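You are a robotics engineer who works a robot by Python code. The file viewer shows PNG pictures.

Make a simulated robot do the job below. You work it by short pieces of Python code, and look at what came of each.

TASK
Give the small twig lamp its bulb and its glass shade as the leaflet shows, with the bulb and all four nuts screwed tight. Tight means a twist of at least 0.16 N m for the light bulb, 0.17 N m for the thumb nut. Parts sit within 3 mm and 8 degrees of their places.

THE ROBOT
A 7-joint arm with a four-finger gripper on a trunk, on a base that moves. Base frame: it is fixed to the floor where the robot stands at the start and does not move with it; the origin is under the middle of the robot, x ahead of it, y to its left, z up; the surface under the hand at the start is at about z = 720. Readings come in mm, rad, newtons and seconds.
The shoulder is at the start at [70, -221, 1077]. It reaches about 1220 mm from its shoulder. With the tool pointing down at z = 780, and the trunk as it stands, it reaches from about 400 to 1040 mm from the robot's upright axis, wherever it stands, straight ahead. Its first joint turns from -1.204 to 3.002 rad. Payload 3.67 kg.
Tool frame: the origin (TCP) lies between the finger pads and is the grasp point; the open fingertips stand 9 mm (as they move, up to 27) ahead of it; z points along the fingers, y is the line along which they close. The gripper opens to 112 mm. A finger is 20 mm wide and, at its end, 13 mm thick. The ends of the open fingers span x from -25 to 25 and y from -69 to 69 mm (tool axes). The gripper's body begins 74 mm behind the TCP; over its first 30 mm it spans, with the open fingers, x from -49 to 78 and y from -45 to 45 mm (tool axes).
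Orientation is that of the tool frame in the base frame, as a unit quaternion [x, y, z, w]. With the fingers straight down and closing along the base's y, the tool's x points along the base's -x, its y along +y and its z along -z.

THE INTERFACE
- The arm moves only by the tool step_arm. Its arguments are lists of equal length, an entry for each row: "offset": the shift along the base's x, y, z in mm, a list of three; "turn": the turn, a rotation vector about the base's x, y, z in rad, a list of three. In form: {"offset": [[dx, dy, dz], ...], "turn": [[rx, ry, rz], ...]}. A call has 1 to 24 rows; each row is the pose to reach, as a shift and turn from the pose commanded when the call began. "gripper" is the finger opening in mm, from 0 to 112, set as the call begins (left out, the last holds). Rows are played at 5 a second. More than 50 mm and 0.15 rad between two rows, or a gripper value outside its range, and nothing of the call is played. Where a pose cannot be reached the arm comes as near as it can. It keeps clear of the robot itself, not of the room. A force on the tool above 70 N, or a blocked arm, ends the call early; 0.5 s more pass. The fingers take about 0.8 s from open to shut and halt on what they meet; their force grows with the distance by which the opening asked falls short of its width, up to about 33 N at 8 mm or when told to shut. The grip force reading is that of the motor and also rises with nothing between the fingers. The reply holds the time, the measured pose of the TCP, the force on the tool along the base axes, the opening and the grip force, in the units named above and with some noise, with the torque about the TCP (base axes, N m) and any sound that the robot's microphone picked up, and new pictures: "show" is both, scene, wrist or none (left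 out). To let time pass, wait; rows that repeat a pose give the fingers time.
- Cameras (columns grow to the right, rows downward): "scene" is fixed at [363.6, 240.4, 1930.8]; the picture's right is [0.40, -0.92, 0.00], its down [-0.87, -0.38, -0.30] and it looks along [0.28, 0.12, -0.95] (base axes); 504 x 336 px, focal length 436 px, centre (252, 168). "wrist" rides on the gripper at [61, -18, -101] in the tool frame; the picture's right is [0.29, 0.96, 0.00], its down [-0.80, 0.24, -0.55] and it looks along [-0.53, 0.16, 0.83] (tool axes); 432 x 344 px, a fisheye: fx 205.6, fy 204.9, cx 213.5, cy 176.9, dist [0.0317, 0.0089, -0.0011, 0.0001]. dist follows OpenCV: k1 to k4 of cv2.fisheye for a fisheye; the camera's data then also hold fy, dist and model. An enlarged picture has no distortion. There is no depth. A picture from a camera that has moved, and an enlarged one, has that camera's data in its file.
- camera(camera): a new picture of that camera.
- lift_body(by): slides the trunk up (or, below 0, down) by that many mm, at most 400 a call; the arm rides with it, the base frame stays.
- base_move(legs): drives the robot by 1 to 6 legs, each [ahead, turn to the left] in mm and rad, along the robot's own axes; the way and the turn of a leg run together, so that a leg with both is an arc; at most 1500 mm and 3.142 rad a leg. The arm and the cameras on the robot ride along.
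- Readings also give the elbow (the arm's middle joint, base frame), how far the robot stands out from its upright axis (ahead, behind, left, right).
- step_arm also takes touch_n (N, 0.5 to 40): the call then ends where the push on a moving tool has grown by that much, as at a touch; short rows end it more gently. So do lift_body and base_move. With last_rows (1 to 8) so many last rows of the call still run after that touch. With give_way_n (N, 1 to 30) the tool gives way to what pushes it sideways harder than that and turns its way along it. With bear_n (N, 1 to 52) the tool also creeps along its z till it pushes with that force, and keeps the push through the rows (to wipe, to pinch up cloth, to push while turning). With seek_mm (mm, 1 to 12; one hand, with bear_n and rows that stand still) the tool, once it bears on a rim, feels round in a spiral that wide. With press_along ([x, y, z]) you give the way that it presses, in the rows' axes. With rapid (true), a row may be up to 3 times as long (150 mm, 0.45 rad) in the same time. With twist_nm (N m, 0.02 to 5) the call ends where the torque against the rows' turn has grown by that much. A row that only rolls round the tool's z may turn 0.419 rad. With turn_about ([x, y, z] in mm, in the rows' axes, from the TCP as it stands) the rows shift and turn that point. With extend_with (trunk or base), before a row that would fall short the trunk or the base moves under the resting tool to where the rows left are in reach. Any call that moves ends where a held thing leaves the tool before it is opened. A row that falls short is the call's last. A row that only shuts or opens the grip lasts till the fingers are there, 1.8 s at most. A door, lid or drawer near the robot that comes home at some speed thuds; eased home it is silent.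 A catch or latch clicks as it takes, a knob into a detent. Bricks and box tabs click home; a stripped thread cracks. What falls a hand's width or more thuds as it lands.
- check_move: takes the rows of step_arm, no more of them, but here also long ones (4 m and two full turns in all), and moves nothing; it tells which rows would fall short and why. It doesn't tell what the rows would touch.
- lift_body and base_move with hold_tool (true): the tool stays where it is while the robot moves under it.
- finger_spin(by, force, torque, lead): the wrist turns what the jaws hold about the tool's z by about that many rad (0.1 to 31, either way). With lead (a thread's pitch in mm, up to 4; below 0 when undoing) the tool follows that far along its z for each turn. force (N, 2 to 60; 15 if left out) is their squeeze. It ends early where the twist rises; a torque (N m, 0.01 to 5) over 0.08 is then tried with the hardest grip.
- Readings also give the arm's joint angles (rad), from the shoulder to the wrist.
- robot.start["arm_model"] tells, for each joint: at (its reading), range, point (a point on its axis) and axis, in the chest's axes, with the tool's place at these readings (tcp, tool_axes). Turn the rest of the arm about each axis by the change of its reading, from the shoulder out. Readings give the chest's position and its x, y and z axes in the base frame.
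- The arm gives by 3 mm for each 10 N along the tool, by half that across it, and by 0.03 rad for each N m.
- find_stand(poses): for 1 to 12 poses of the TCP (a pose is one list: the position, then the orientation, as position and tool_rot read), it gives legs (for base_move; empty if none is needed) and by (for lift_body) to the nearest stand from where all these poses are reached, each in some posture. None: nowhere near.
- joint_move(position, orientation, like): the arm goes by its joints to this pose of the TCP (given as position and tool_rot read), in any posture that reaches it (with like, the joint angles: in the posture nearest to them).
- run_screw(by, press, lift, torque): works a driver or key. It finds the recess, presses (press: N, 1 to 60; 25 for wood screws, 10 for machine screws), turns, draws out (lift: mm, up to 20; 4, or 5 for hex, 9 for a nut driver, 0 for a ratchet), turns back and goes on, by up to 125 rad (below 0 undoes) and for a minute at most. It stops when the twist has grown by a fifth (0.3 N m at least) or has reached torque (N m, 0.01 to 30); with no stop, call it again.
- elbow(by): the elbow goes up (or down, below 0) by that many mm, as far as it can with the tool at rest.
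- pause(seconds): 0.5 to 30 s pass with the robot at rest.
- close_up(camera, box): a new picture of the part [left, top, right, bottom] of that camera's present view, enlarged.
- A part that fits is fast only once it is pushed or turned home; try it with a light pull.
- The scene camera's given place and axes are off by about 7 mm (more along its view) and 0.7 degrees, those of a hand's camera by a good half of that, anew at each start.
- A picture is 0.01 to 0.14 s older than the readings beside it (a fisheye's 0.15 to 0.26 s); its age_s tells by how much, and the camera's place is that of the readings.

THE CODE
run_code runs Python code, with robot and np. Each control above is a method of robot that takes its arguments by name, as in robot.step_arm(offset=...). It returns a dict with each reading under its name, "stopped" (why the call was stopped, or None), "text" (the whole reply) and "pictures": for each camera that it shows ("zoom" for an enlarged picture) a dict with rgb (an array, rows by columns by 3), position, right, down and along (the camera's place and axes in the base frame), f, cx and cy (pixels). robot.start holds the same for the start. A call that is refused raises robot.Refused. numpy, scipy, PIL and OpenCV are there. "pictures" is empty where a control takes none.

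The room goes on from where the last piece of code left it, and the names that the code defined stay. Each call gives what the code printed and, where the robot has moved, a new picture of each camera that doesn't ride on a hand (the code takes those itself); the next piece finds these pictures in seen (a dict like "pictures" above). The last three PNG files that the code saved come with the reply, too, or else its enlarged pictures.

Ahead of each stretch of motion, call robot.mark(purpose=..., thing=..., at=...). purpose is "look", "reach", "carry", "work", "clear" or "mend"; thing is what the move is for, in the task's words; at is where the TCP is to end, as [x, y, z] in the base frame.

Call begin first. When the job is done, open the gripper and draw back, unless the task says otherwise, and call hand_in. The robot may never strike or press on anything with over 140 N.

Request:
begin()

```text
The code runs in /workdir/runs/start0.
clock: 0.0
position: [633.0, 65.4, 1173.9]
tool_rot: [0.0, 1.0, 0.0, 0.001]
ft_force: [0.9, 0.9, 0.5]
ft_torque: [-0.04, 0.03, 0.0]
opening: 111.9
grasp_force: 0.0
joint angles: [2.892, -0.14, 0.445, 1.723, 0.016, -1.134, 0.457]
elbow: [229.8, -134.6, 1565.0]
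trunk travel left (down, up): [-525.0, 315.0]
robot x, y, heading: [-2.5, 0.5, 0.002]
stands out: [696.0, 280.0, 300.0, 300.0]
chest position: [-0.2, -0.7, 1077.2]
chest axes: [[1.0, 0.0, -0.0001], [0.0, 1.0, 0.0001], [0.0001, -0.0001, 1.0]]
at 0 s; pictures: scene
```

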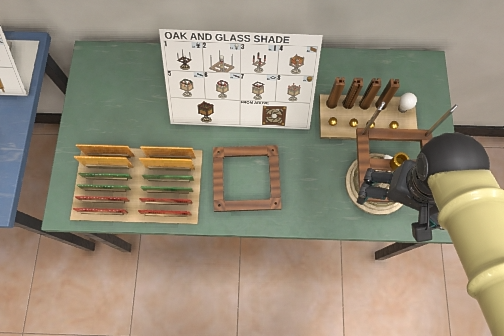

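```python
print(robot.start.keys())
print(robot.start['text'] if 'text' in robot.start else '')
print(robot.start['arm_model'])
from PIL import Image
def save(p,name,scale=1):
    im=Image.fromarray(np.asarray(p['rgb']).astype('uint8'))
    if scale!=1: im=im.resize((int(im.width*scale),int(im.height*scale)),Image.LANCZOS)
    im.save(name)
r=robot.close_up(camera='scene',box=[155,22,330,135])
p=r['pictures']['zoom'];print(p['rgb'].shape,{k:v for k,v in p.items() if k!='rgb'})
save(p,'a.png',2)
r=robot.camera(camera='wrist');p=r['pictures']['wrist'];print({k:v for k,v in p.items() if k!='rgb'});save(p,'b.png',2)
r=robot.close_up(camera='scene',box=[305,65,470,225]);save(r['pictures']['zoom'],'c.png',2)
```

```text
dict_keys(['stopped', 'text', 'clock', 'position', 'tool_rot', 'ft_force', 'ft_torque', 'opening', 'grasp_force', 'joint angles', 'elbow', 'trunk travel left (down, up)', 'robot x, y, heading', 'stands out', 'chest position', 'chest axes', 'pictures', 'arm_model'])
clock: 0.0
position: [633.0, 65.4, 1173.9]
tool_rot: [0.0, 1.0, 0.0, 0.001]
ft_force: [0.9, 0.9, 0.5]
ft_torque: [-0.04, 0.03, 0.0]
opening: 111.9
grasp_force: 0.0
joint angles: [2.892, -0.14, 0.445, 1.723, 0.016, -1.134, 0.457]
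elbow: [229.8, -134.6, 1565.0]
trunk travel left (down, up): [-525.0, 315.0]
robot x, y, heading: [-2.5, 0.5, 0.002]
stands out: [696.0, 280.0, 300.0, 300.0]
chest position: [-0.2, -0.7, 1077.2]
chest axes: [[1.0, 0.0, -0.0001], [0.0, 1.0, 0.0001], [0.0001, -0.0001, 1.0]]
{'at': [2.89184, -0.13893, 0.44488, 1.72281, 0.01641, -1.13429, 0.45745], 'range': [[-1.15192, 2.96706], [-0.40143, 2.56563], [-2.56563, 2.56563], [0.03491, 2.51327], [-2.86234, 2.86234], [-2.00713, 2.00713], [-3.00197, 3.00197]], 'point': [[69.9, -136.0, 0.1], [69.9, -221.3, 0.1], [108.0, -199.7, 149.8], [228.5, -133.7, 488.9], [367.0, -64.8, 457.1], [632.4, 65.8, 319.1], [632.4, 65.8, 264.1]], 'axis': [[0.0, -1.0, 0.0001], [0.969, 0.0, -0.247], [0.2446, 0.1386, 0.9597], [-0.4479, 0.894, -0.0149], [0.813, 0.4002, -0.4228], [0.4417, -0.8972, 0.0001], [0.0, -0.0001, -1.0]], 'slides': [False, False, False, False, False, False, False], 'tcp': [632.4, 65.8, 97.6], 'tool_axes': [[-1.0, 0.0, 0.0], [0.0, 1.0, -0.0001], [0.0, -0.0001, -1.0]]}
(336, 504, 3) {'position': array([ 363.6,  240.4, 1930.8]), 'right': array([ 0.4019, -0.9157,  0.    ]), 'down': array([-0.8727, -0.3831, -0.3028]), 'along': array([ 0.2773,  0.1217, -0.953 ]), 'f': 1254.4, 'cx': 279.4, 'cy': 425.8, 'age_s': 0.095}
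{'position': array([ 570.7,   48.4, 1273.4]), 'right': array([-2.880e-01,  9.576e-01,  7.000e-04]), 'down': array([0.7981, 0.2397, 0.5529]), 'along': array([ 0.5292,  0.1598, -0.8333]), 'f': 205.6, 'cx': 213.5, 'cy': 176.9, 'fy': 204.9, 'dist': array([ 0.0317,  0.0089, -0.0011,  0.0001]), 'model': 'fisheye', 'age_s': 0.171}
at 0 s; pictures: a.png, b.png, c.png
```

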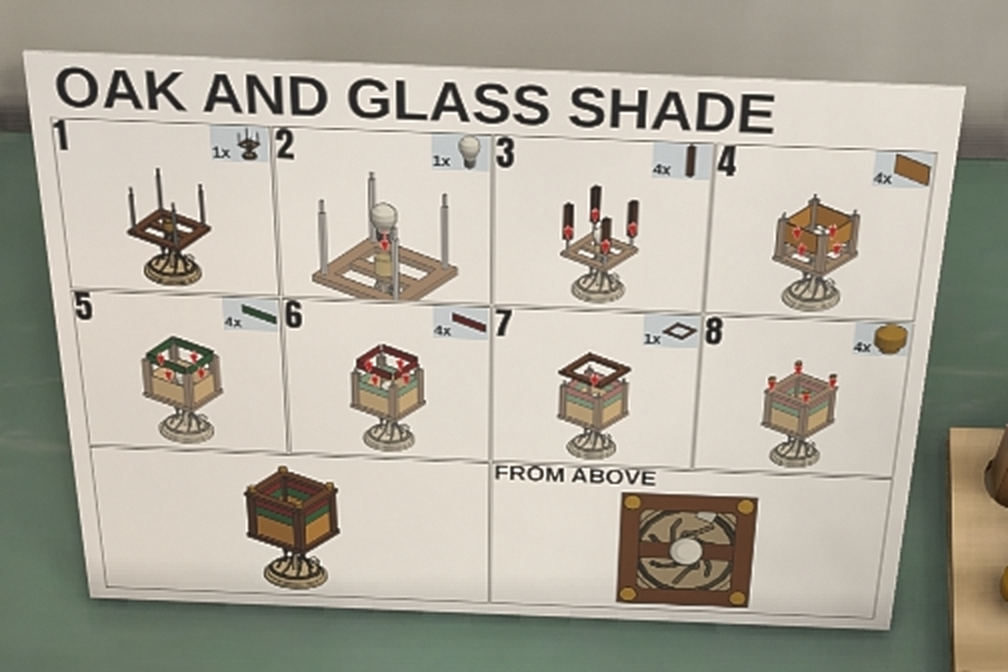

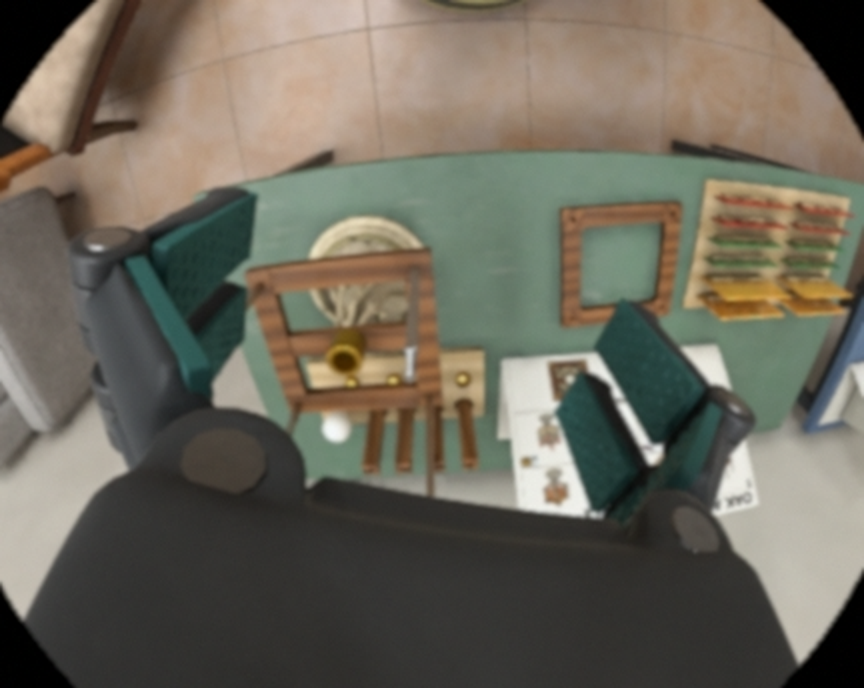

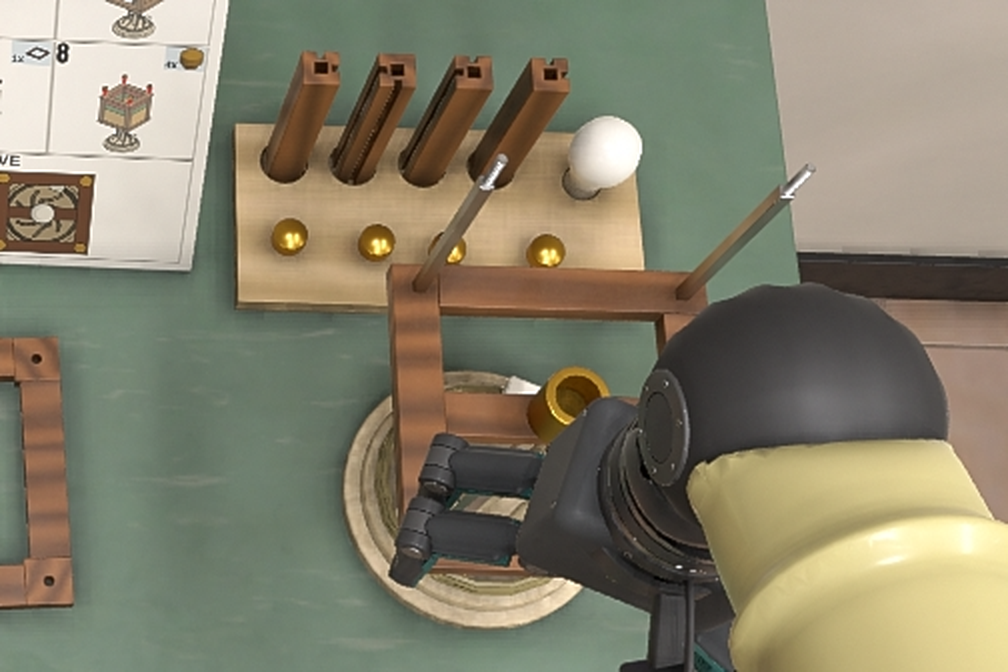

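```python
def zoom(cam,box,name,s=2):
    r=robot.close_up(camera=cam,box=box);p=r['pictures']['zoom'];save(p,name,s);return p
zoom('scene',[160,38,244,94],'a.png')
zoom('scene',[238,42,322,98],'b.png')
zoom('scene',[165,72,249,128],'c.png')
```

```text
at 0 s; pictures: a.png, b.png, c.png
```

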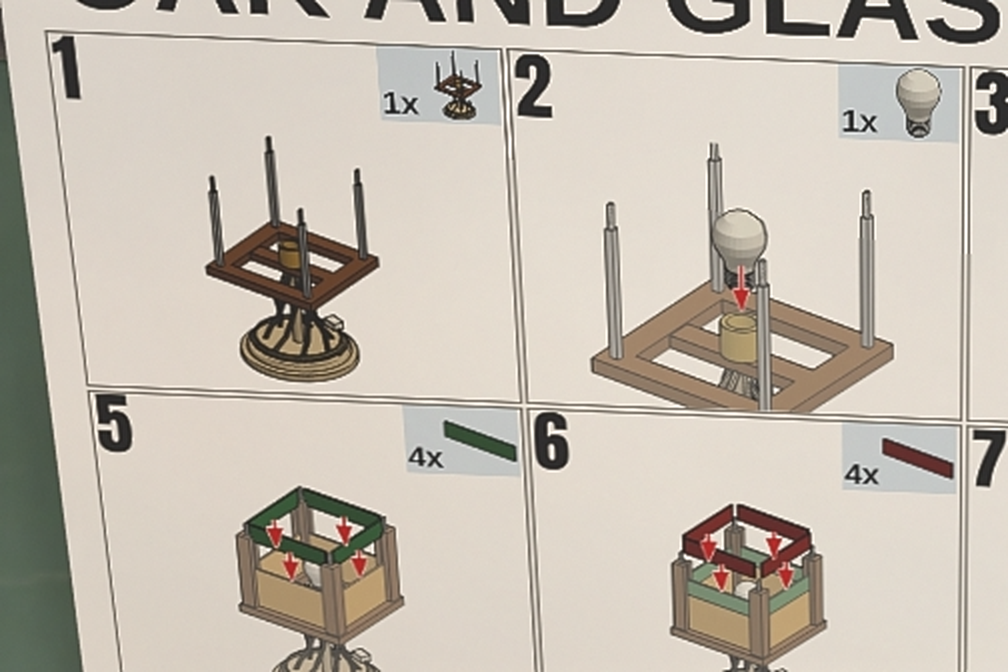

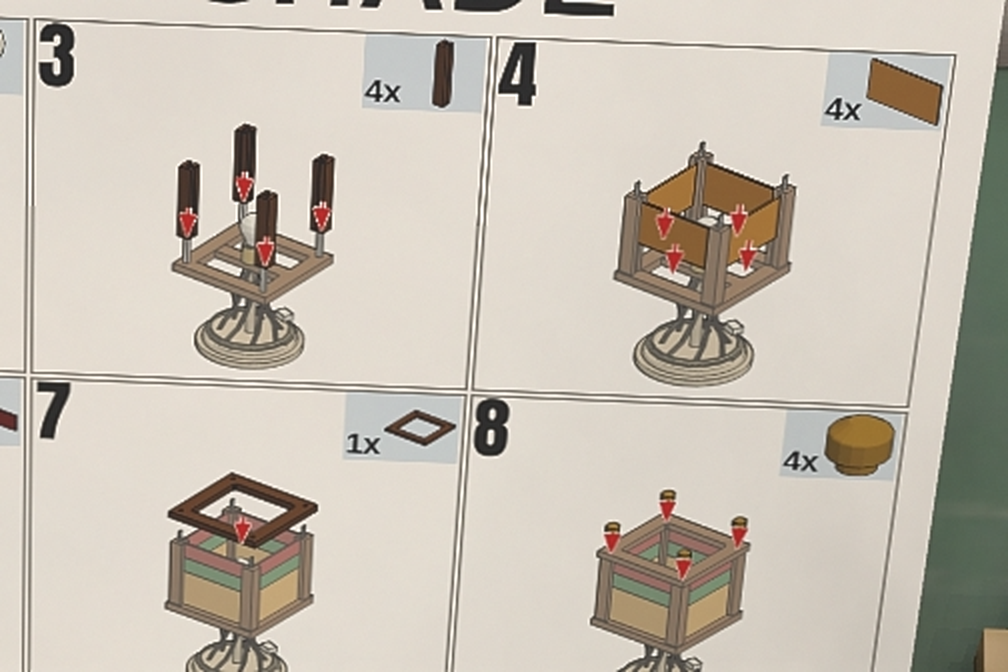

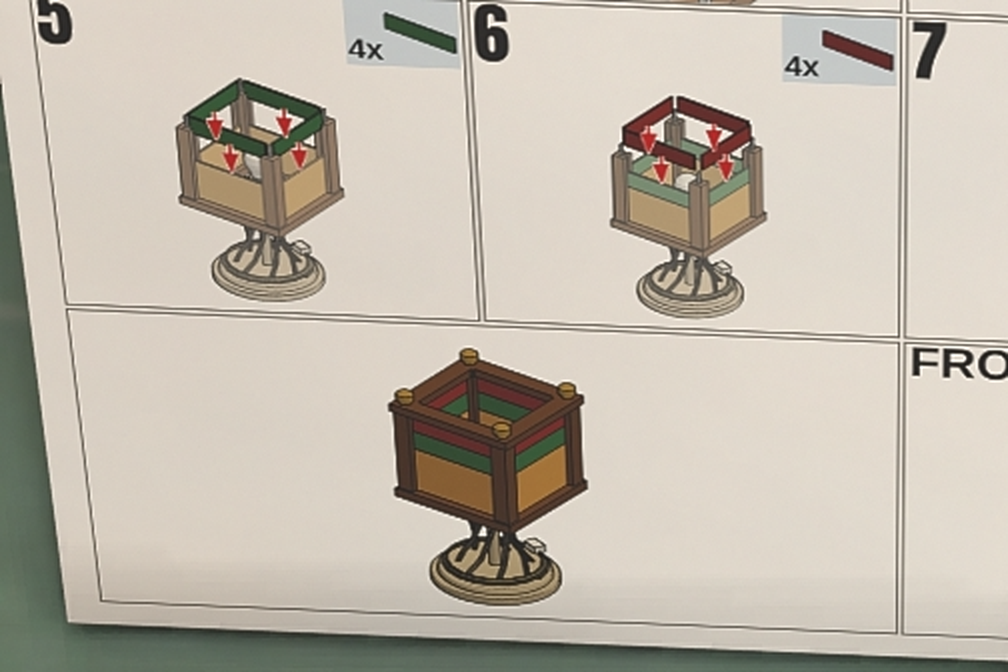

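```python
zoom('scene',[238,72,322,128],'a.png')
zPosts=zoom('scene',[322,70,406,126],'b.png')
zPanes=zoom('scene',[60,135,210,235],'c.png')
```

```text
at 0 s; pictures: a.png, b.png, c.png
```

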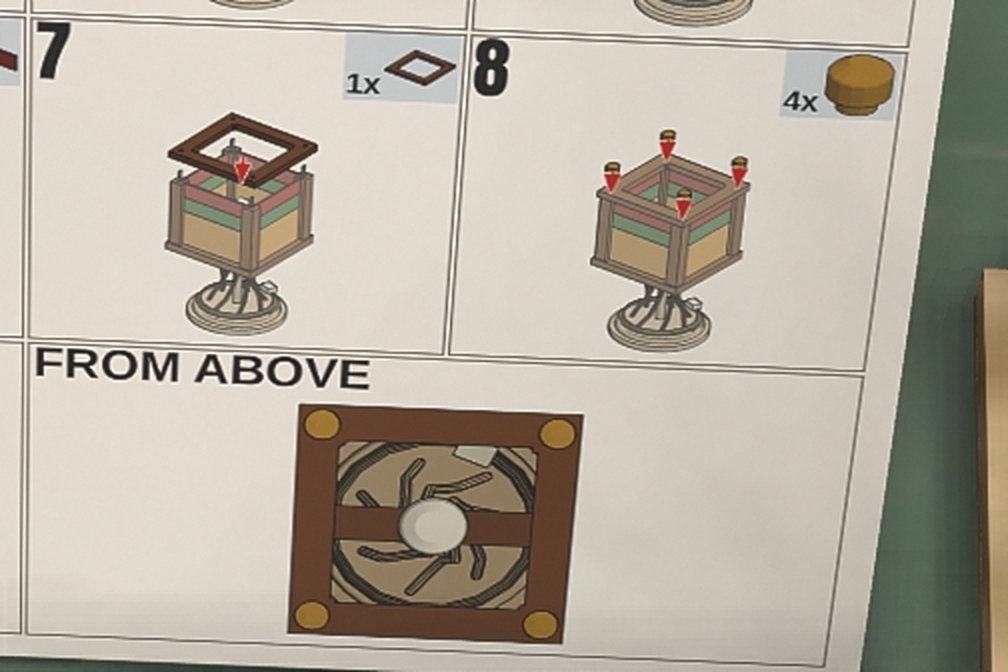

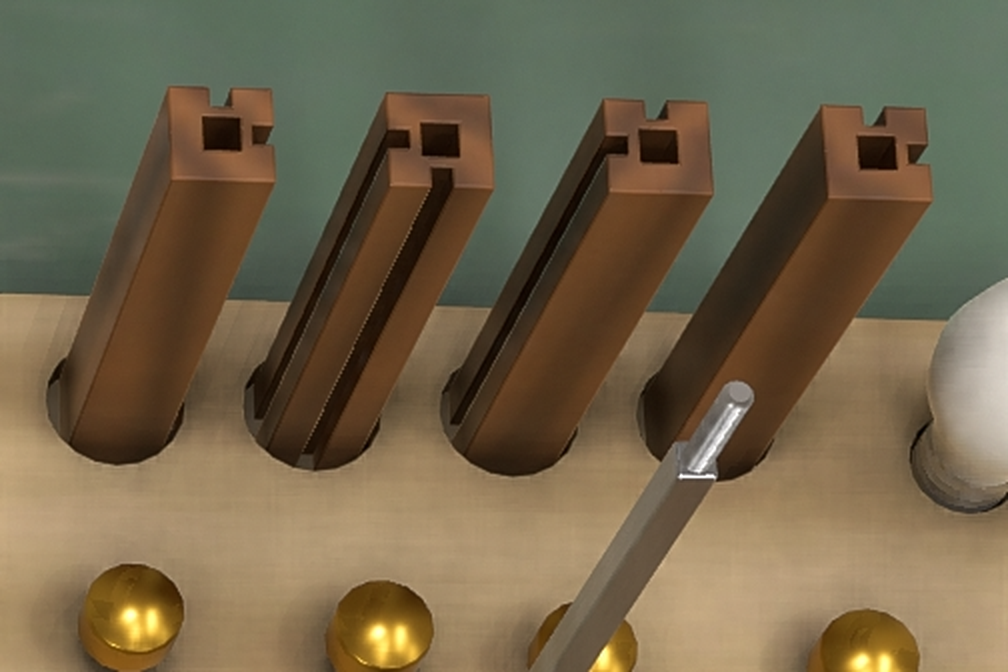

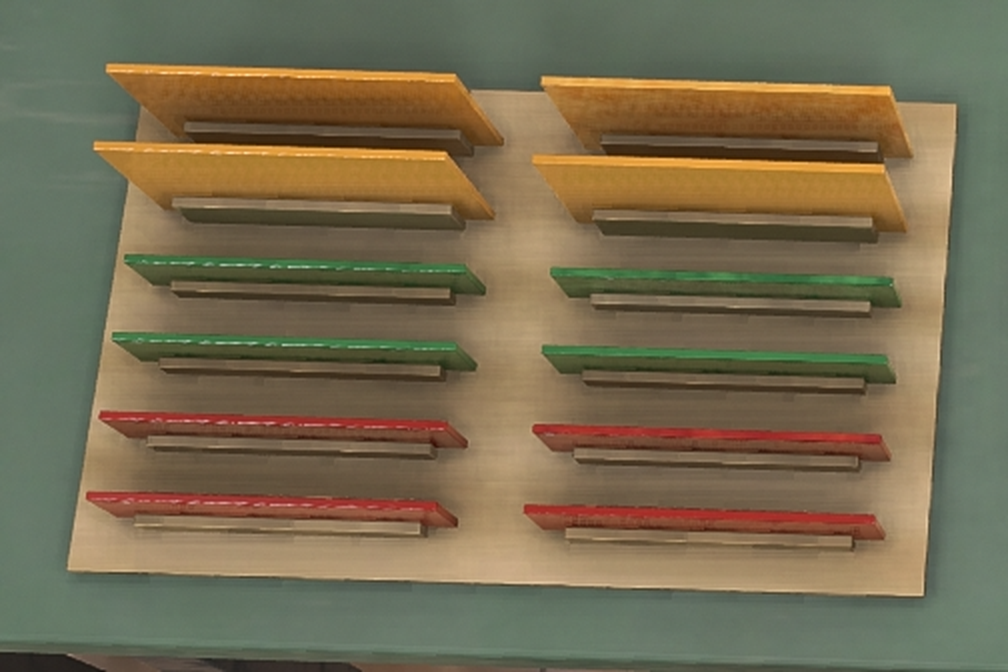

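```python
import pickle, cv2, time
from scipy.spatial.transform import Rotation as Rot
from scipy.optimize import least_squares
np.set_printoptions(precision=2,suppress=True,linewidth=160)
W0a=zoom('wrist',[115,100,235,200],'a.png')
print(W0a['rgb'].shape,{k:v for k,v in W0a.items() if k!='rgb'})
W0b=zoom('wrist',[145,165,255,255],'b.png')
W0c=zoom('wrist',[270,80,432,175],'c.png')
print(W0c['rgb'].shape,{k:v for k,v in W0c.items() if k!='rgb'})
```

```text
(432, 432, 3) {'position': array([ 570.7,   48.4, 1273.4]), 'right': array([-0.29,  0.96,  0.  ]), 'down': array([0.8 , 0.24, 0.55]), 'along': array([ 0.53,  0.16, -0.83]), 'f': 665.2, 'cx': 358.8, 'cy': 315.9, 'age_s': 0.171}
(432, 432, 3) {'position': array([ 570.7,   48.4, 1273.4]), 'right': array([-0.29,  0.96,  0.  ]), 'down': array([0.8 , 0.24, 0.55]), 'along': array([ 0.53,  0.16, -0.83]), 'f': 279.3, 'cx': -78.6, 'cy': 330.7, 'age_s': 0.171}
at 0 s; pictures: a.png, b.png, c.png
```

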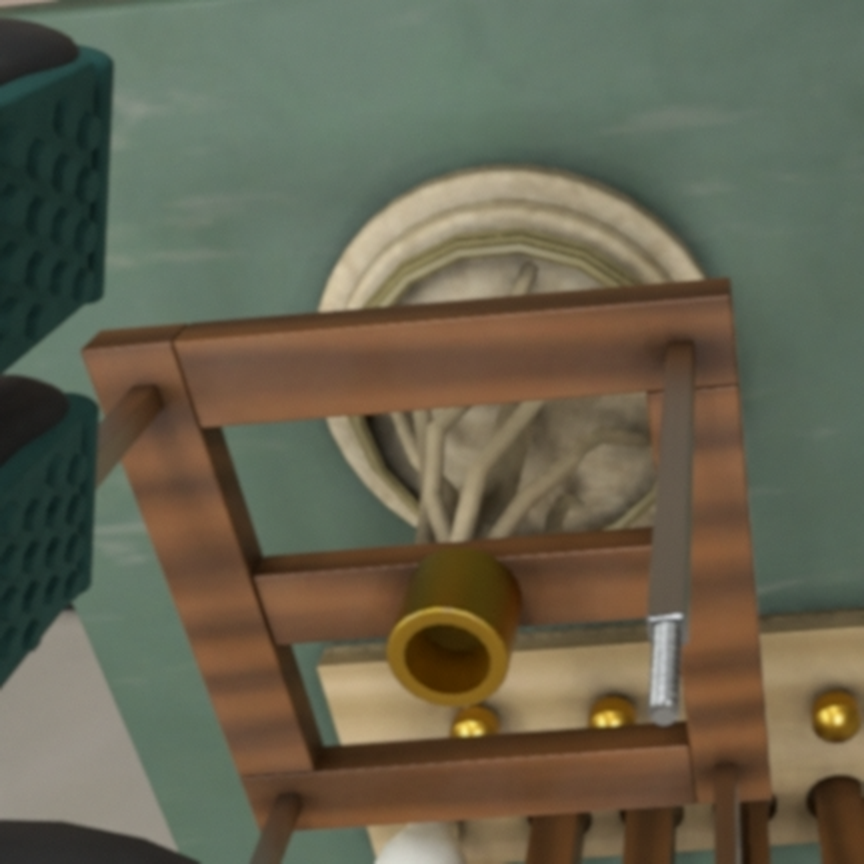

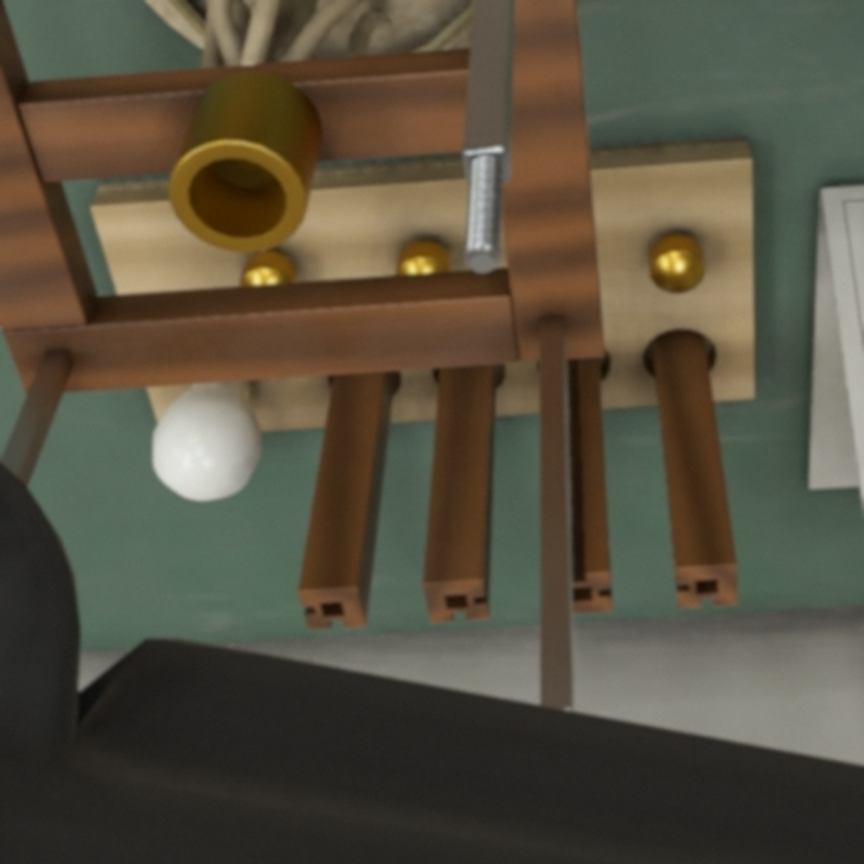

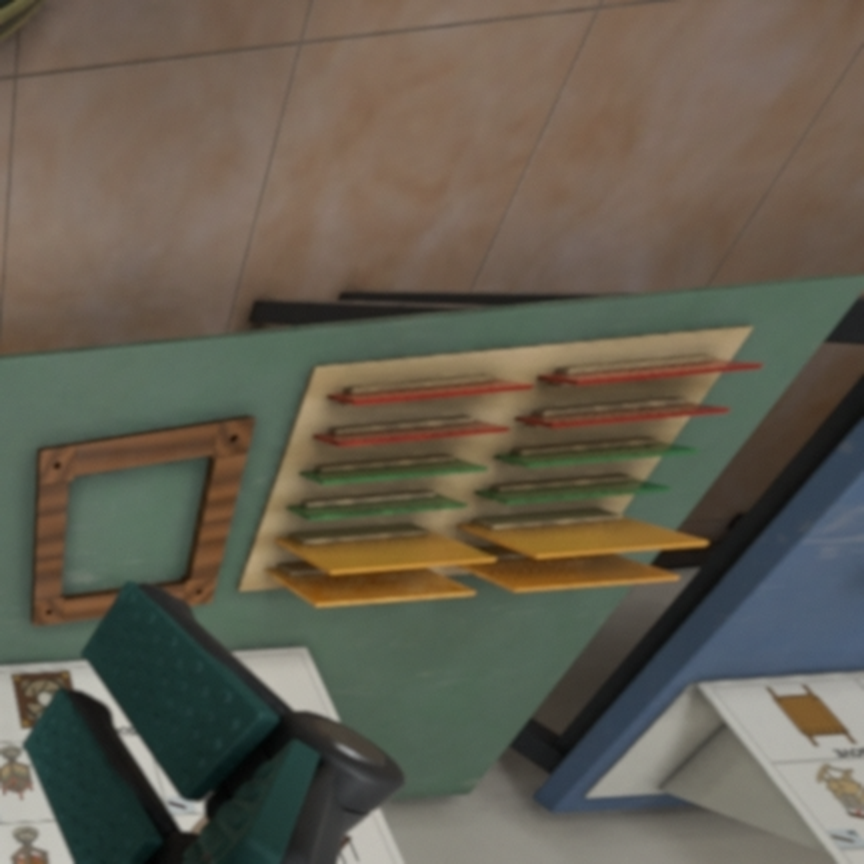

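```python
def cam(p): return {k:(np.array(v,float) if k in('position','right','down','along') else v) for k,v in p.items() if k!='rgb'}
def ray(p,u,v,s=2):
    x=(u/s-p['cx'])/p['f'];y=(v/s-p['cy'])/p.get('fy',p['f'])
    if p.get('model')=='fisheye':
        q=cv2.fisheye.undistortPoints(np.array([[[x,y]]],float),np.eye(3),np.array(p['dist'],float))[0,0];x,y=q
    d=np.array(p['along'])+x*np.array(p['right'])+y*np.array(p['down'])
    return np.array(p['position'],float),d/np.linalg.norm(d)
def onz(p,u,v,z,s=2):
    o,d=ray(p,u,v,s);return o+d*(z-o[2])/d[2]
def proj(p,X,s=2):
    d=np.asarray(X,float)-p['position'];x=d@p['right'];y=d@p['down'];z=d@p['along']
    if p.get('model')=='fisheye':
        r=np.hypot(x,y);th=np.arctan2(r,z);k=p['dist'];td=th*(1+k[0]*th**2+k[1]*th**4+k[2]*th**6+k[3]*th**8)
        return np.stack([(p['f']*td*x/r+p['cx'])*s,(p['fy']*td*y/r+p['cy'])*s],-1)
    return np.stack([(p['f']*x/z+p['cx'])*s,(p['f']*y/z+p['cy'])*s],-1)
def tri(*rays):
    A=np.zeros((3,3));b=np.zeros(3)
    for o,d in rays:
        M=np.eye(3)-np.outer(d,d);A+=M;b+=M@o
    X=np.linalg.solve(A,b)
    return X,[round(float(np.linalg.norm((np.eye(3)-np.outer(d,d))@(X-o))),2) for o,d in rays]
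for n,a,b in [('A',(222,132),(707,587)),('B',(440,140),(583,594)),('C',(658,147),(456,601)),('D',(877,153),(332,609))]:
    print(n,tri(ray(zPosts,*a),ray(W0b,*b)))
S1=zoom('scene',[350,95,434,151],'a.png')
S2=zoom('scene',[380,85,464,141],'b.png')
S3=zoom('scene',[340,140,424,196+0],'c.png')
print(robot.start['pictures']['scene'].keys())
```

```text
A (array([1007.22,  252.7 ,  858.96]), [3.6, 3.6])
B (array([1024.62,  205.78,  860.02]), [3.74, 3.74])
C (array([1043.44,  158.41,  859.75]), [4.54, 4.54])
D (array([1060.81,  111.45,  861.49]), [4.93, 4.93])
dict_keys(['position', 'right', 'down', 'along', 'f', 'cx', 'cy', 'age_s', 'rgb'])
at 0 s; pictures: a.png, b.png, c.png
```

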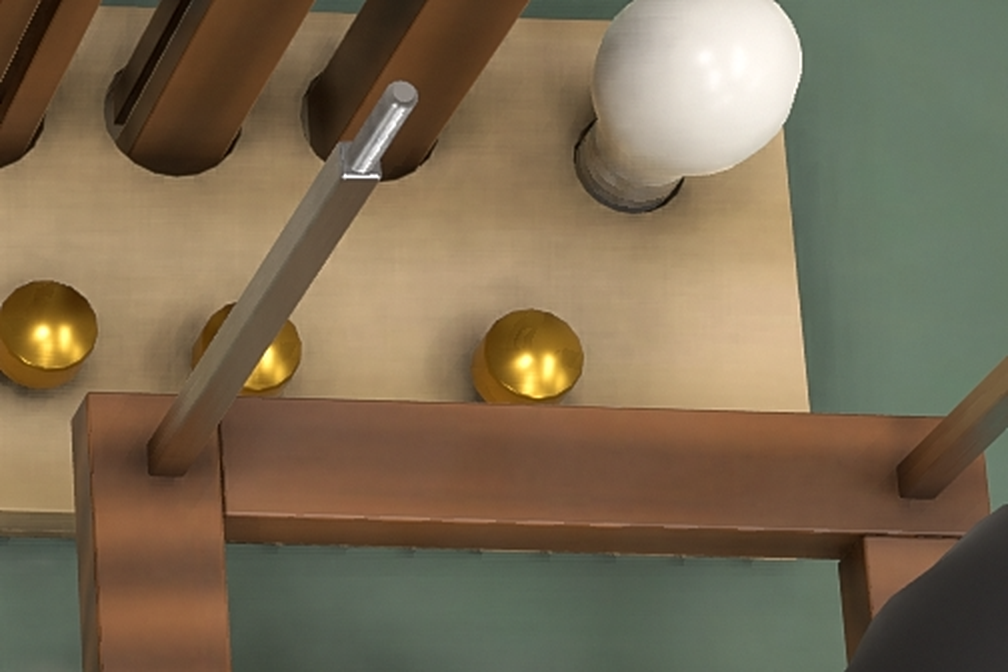

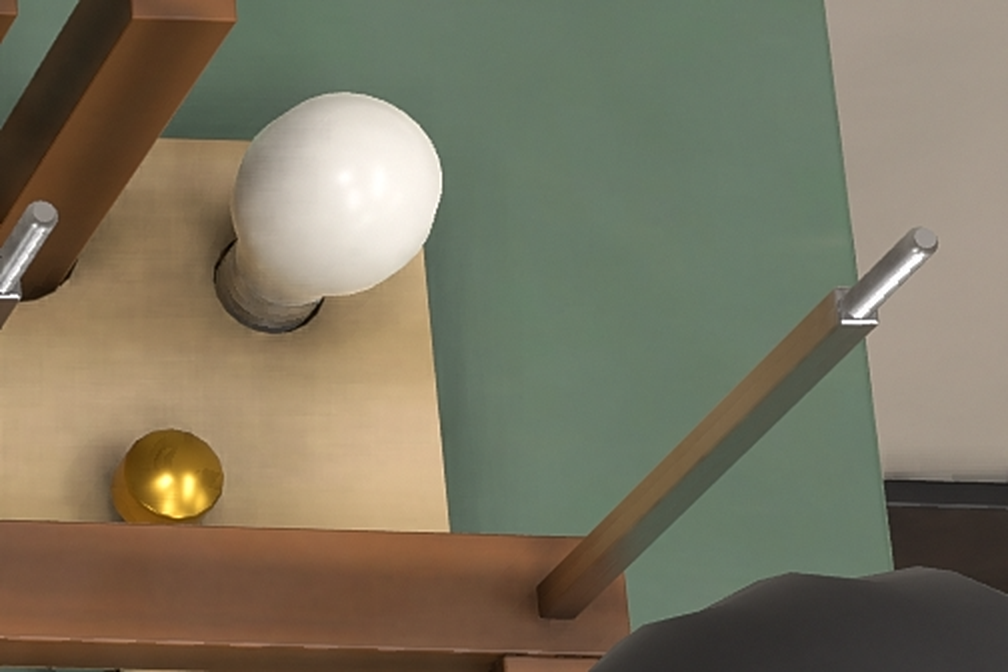

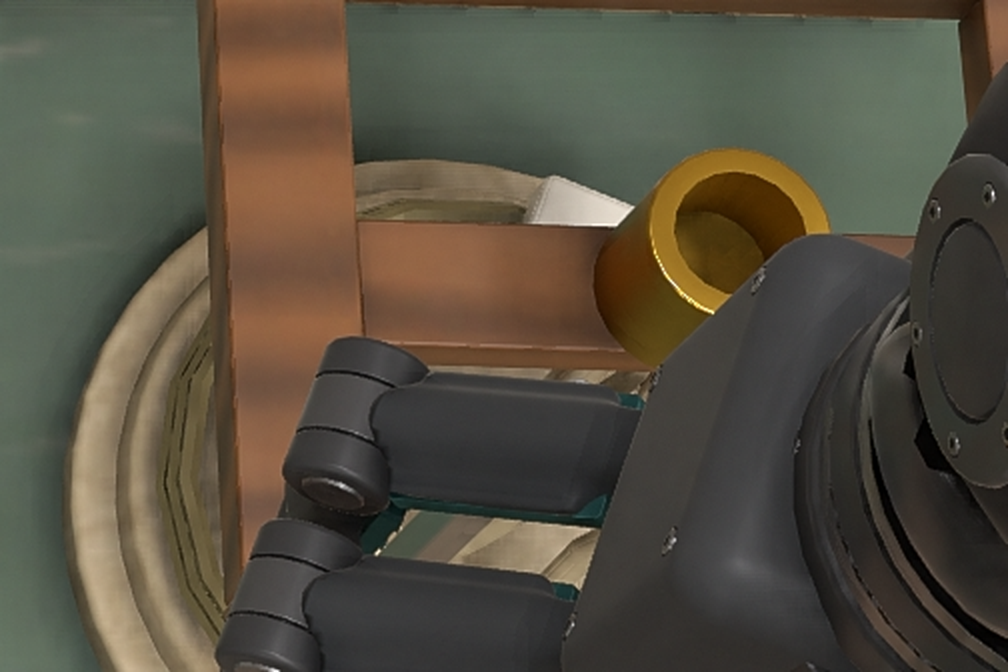

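```python
SC=cam(robot.start['pictures']['scene'])
for n,uv,z in [('tableFL',(42,231),720),('tableFR',(455,243),720),('tableBL',(76,41),720),('tableBR',(444,50),720),('rackFL',(70,220),730),('rackFR',(198,223),730),('rackBR',(202,150),730),('frameFL',(213,211),732),('frameFR',(282,210),732),('frameBR',(278,146),732),('frameBL',(213,147),732),('leafFL',(171,124),720),('leafFR',(309,129),720),('lampbase',(380,185),730),('trayFL',(320,137),740)]:
    print(n,onz(SC,*uv,z,1))
print('socket',tri(ray(S3,740,234),ray(W0a,447,656)))
print('rod BL base',tri(ray(S1,172,455),ray(W0a,725,775)))
print('rod BR base',tri(ray(S1,920,480),ray(W0a,288,803)))
print('bulb',tri(ray(S1,697,78),ray(W0b,207,447)))
print('nutA',tri(ray(zPosts,134,610),ray(W0b,678,264)))
print('amber tl',tri(ray(zPanes,533,158),ray(W0c,494,560)))
print('amber tr',tri(ray(zPanes,884,168),ray(W0c,328,572)))
print('red tl',tri(ray(zPanes,88,496),ray(W0c,761,366)))
print('red tr',tri(ray(zPanes,875,519),ray(W0c,336,399)))
S4=zoom('scene',[200,140,308,212],'a.png')
S5=zoom('scene',[130,140,214,196],'b.png')
S6=zoom('scene',[130,175,214,231],'c.png')
```

```text
tableFL [311.77 857.16 720.  ]
tableFR [ 742.25 -206.51  720.  ]
tableBL [ 880.78 1085.26  720.  ]
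tableBR [1324.     -7.24  720.  ]
rackFL [369.91 797.08 730.  ]
rackFR [505.69 466.75 730.  ]
rackBR [704.8 550.2 730. ]
frameFL [552.85 442.7  732.  ]
frameFR [633.14 266.88 732.  ]
frameBR [805.13 350.85 732.  ]
frameBL [725.63 524.2  732.  ]
leafFL [745.21 674.45 720.  ]
leafFR [897.18 287.71 720.  ]
lampbase [813.32  38.37 730.  ]
trayFL [877.72 248.09 740.  ]
socket (array([829.49,  38.25, 915.75]), [3.84, 3.84])
rod BL base (array([872.22, 144.7 , 889.42]), [2.96, 2.96])
rod BR base (array([926.15,  -5.23, 897.09]), [4.99, 4.99])
bulb (array([1072.8 ,   46.9 ,  775.93]), [5.42, 5.42])
nutA (array([951.61, 229.69, 723.24]), [1.88, 1.88])
amber tl (array([595.13, 681.17, 794.32]), [0.54, 0.54])
amber tr (array([649.87, 548.45, 790.06]), [0.23, 0.23])
red tl (array([400.28, 796.1 , 750.2 ]), [0.02, 0.02])
red tr (array([522.76, 500.73, 721.63]), [2.85, 2.85])
at 0 s; pictures: a.png, b.png, c.png
```

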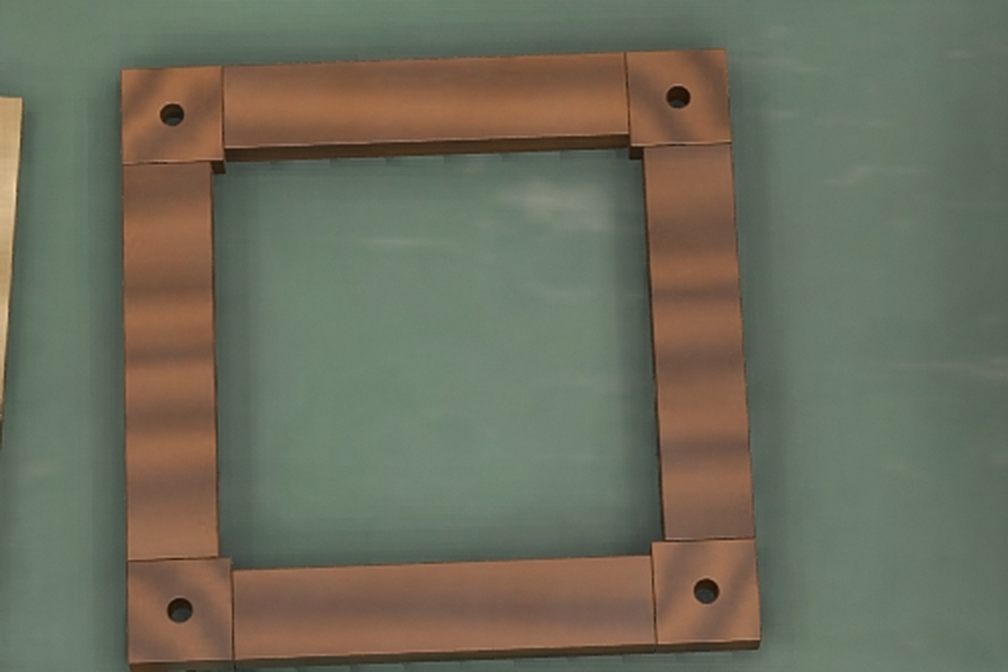

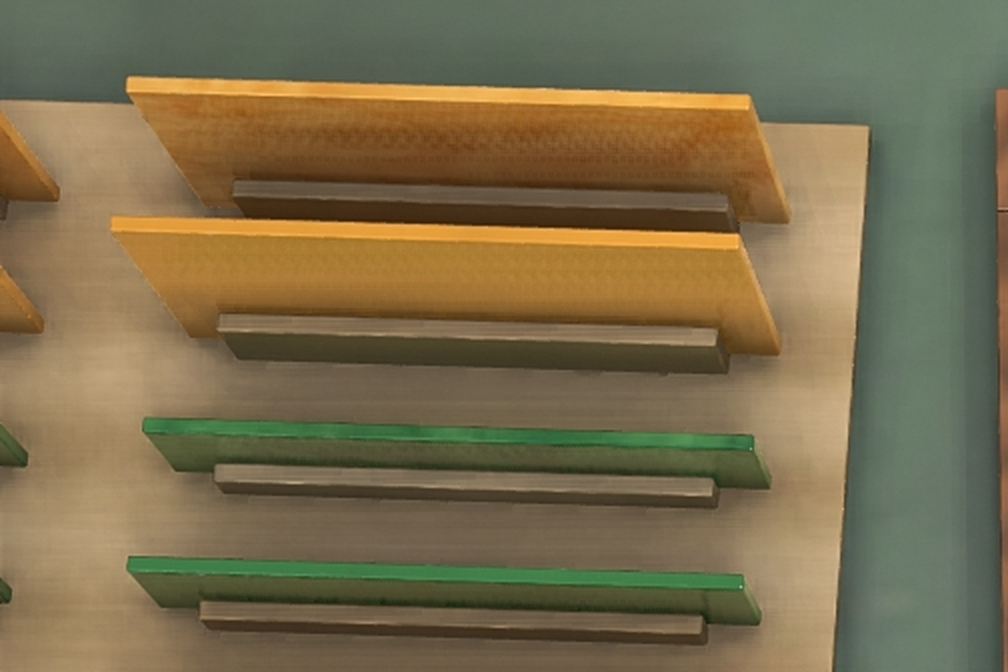

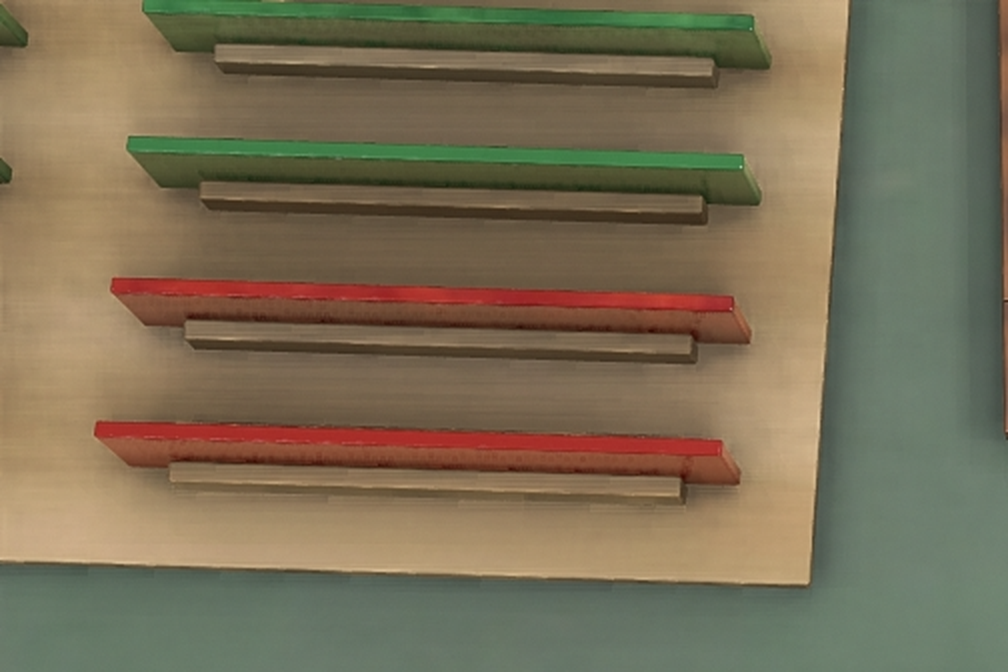

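```python
for i in range(4):
    r=robot.camera(camera='wrist');p=r['pictures']['wrist']
    print(r.keys(),r['text'][:300]);print(p['position'],np.round(p['right'],4).tolist(),np.round(p['along'],4).tolist())
def Rdown(yaw):
    # yaw = 0: tool x along base -x
    return Rot.from_euler('z',yaw)*Rot.from_quat([0,1,0,0])
Y=np.radians(22)
def pose(p,yaw): return list(map(float,p))+Rdown(yaw).as_quat().tolist()
P=[pose([1073,47,790],Y),pose([1007,253,860],Y),pose([1061,111,1000],Y),pose([430,735,770],Y+np.pi/2),pose([590,800,810],Y+np.pi/2),pose([930,-5,1200],Y),pose([870,145,1200],Y),pose([725,85,1200],Y),pose([780,-65,1200],Y),pose([830,38,960],Y)]
print(robot.find_stand(poses=P)['text'])
print(robot.check_move(offset=[[440,-18,-380]],turn=[[0,0,Y]])['text'])
```

```text
dict_keys(['stopped', 'text', 'taken', 'pictures']) taken
[ 570.7   48.4 1273.4] [-0.288, 0.9576, 0.0007] [0.5292, 0.1598, -0.8333]
dict_keys(['stopped', 'text', 'taken', 'pictures']) taken
[ 570.7   48.4 1273.4] [-0.288, 0.9576, 0.0007] [0.5292, 0.1598, -0.8333]
dict_keys(['stopped', 'text', 'taken', 'pictures']) taken
[ 570.7   48.4 1273.4] [-0.288, 0.9576, 0.0007] [0.5292, 0.1598, -0.8333]
dict_keys(['stopped', 'text', 'taken', 'pictures']) taken
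[ 570.7   48.4 1273.4] [-0.288, 0.9576, 0.0007] [0.5292, 0.1598, -0.8333]
legs: [[0.0, 0.785], [318.2, 0.0], [0.0, -0.524]]
by: 0.0
would fall short: row 1 (row 1: the arm is stretched; short by 49.0 mm and 0.035 rad; no clear posture reaches the last pose from here; it does with the base 200.0 mm ahead and 0.0 to the left; it does with the tool turned by [0.192, -0.489, 0.0] rad about the base axes; with extend_with the robot looks for a place from which the rows are in reach)
at 0 s; pictures: scene
```

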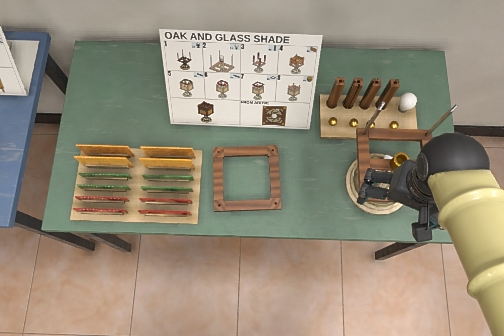

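```python
AM=robot.start['arm_model'];q0=np.array(AM['at']);AP=np.array(AM['point']);AX=np.array(AM['axis']);AX=AX/np.linalg.norm(AX,axis=1)[:,None];RG=np.array(AM['range'])
def fk(q):
    R=np.eye(3);t=np.zeros(3);pts=[]
    for i in range(7):
        pts.append(R@AP[i]+t)
        Ri=Rot.from_rotvec(AX[i]*(q[i]-q0[i])).as_matrix();ti=AP[i]-Ri@AP[i]
        t=R@ti+t;R=R@Ri
    return R@np.array(AM['tcp'])+t,R@np.array(AM['tool_axes']).T,np.array(pts)
def ik(p,R,chest,head,qs=None):
    Rc=Rot.from_euler('z',head).as_matrix();pl=Rc.T@(np.array(p)-chest);Rl=Rc.T@R
    qs=q0 if qs is None else qs
    def f(q):
        a,b,_=fk(q);return np.r_[a-pl,300*Rot.from_matrix(b@Rl.T).as_rotvec(),0.3*(q-qs)]
    s=least_squares(f,np.clip(qs,RG[:,0]+.03,RG[:,1]-.03),bounds=(RG[:,0]+.02,RG[:,1]-.02))
    return s.x,np.linalg.norm(s.fun[:6]),fk(s.x)[2]@Rc.T+chest
nA=np.array([np.cos(Y),np.sin(Y),0]);nB=np.array([-np.sin(Y),np.cos(Y),0]);eZ=np.array([0,0,1.])
def ab(a,b,z): return a*nA+b*nB+z*eZ
def toab(p): return np.array([p@nA,p@nB,p[2]])
for st in [(235,43,1077)]:
    ch=ab(*st)
    for n,p,yw in [('bulb',(1012,-359,790),0),('postA',(1028,-143,850),0),('paneFar',(850,510,800),90),('paneFar',(850,510,800),-90),('paneNear',(670,330,770),90),('paneNear',(670,330,770),-90),('lamp',(783,-276,960),0),('rodFL',(703,-196,1180),0),('rodFR',(703,-356,1180),0),('rodFR',(703,-356,1180),90),('rodFR',(703,-356,1180),-90),('paneF',(703,-276,990),90),('paneF',(703,-276,990),-90),('rodBR',(863,-356,1180),0)]:
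        q,e,pts=ik(ab(*p),Rdown(Y+np.radians(yw)).as_matrix(),ch,Y)
        print(n,yw,q,round(e,1),'elbow',toab(pts[3]))
print(tri(ray(SC,322,35,1),ray(SC,322,35,1)) if False else '')
print(robot.find_stand(poses=P[:5])['text'])
```

```text
bulb 0 [ 2.3   0.35 -0.01  1.65 -0.37 -0.65  0.03] 0.0 elbow [ 695.07 -355.63 1373.87]
postA 0 [ 2.35  0.07  0.14  1.68 -0.23 -0.7   0.22] 0.0 elbow [ 699.09 -208.73 1416.86]
paneFar 90 [ 1.71 -0.38  1.28  1.15 -1.31 -1.32 -0.09] 0.0 elbow [ 771.49   47.82 1131.04]
paneFar -90 [ 1.75 -0.38  1.23  1.14 -1.22 -1.27  2.98] 13.7 elbow [ 769.4    47.26 1148.6 ]
paneNear 90 [ 2.31 -0.38  0.9   1.93 -0.88 -0.59  0.1 ] 0.0 elbow [ 669.81   41.95 1377.24]
paneNear -90 [ 2.35 -0.38  0.86  1.92 -0.64 -0.54  2.98] 25.2 elbow [ 658.16   40.95 1391.56]
lamp 0 [ 2.86  0.24 -0.09  2.25 -0.35 -0.62  0.13] 0.0 elbow [ 477.6  -304.17 1552.59]
rodFL 0 [ 2.95  0.89  0.74  2.21 -0.77 -1.5   0.94] 0.0 elbow [ 398.03 -568.43 1410.09]
rodFR 0 [ 2.95  1.26  0.78  2.14 -0.98 -1.84  0.81] 0.0 elbow [ 365.9  -665.55 1252.08]
rodFR 90 [ 2.95  1.26  0.78  2.14 -0.98 -1.84 -0.76] 0.0 elbow [ 365.91 -665.54 1252.12]
rodFR -90 [ 2.95 -0.38 -0.76  2.13  0.45 -1.19  0.64] 9.0 elbow [ 425.8    -8.12 1554.78]
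paneF 90 [ 2.95  1.04  0.34  2.4  -1.12 -1.27 -0.66] 0.0 elbow [ 391.69 -619.99 1340.02]
paneF -90 [ 2.95 -0.16 -0.34  2.4   0.37 -0.64  0.96] 0.0 elbow [ 438.44 -105.24 1575.68]
rodBR 0 [ 2.95  0.75  0.32  1.83 -0.78 -1.41  0.41] 0.0 elbow [ 414.25 -522.6  1452.94]

legs: [[0.0, 1.03], [437.3, 0.0], [0.0, -1.03]]
by: 0.0
at 0 s; pictures: scene
```

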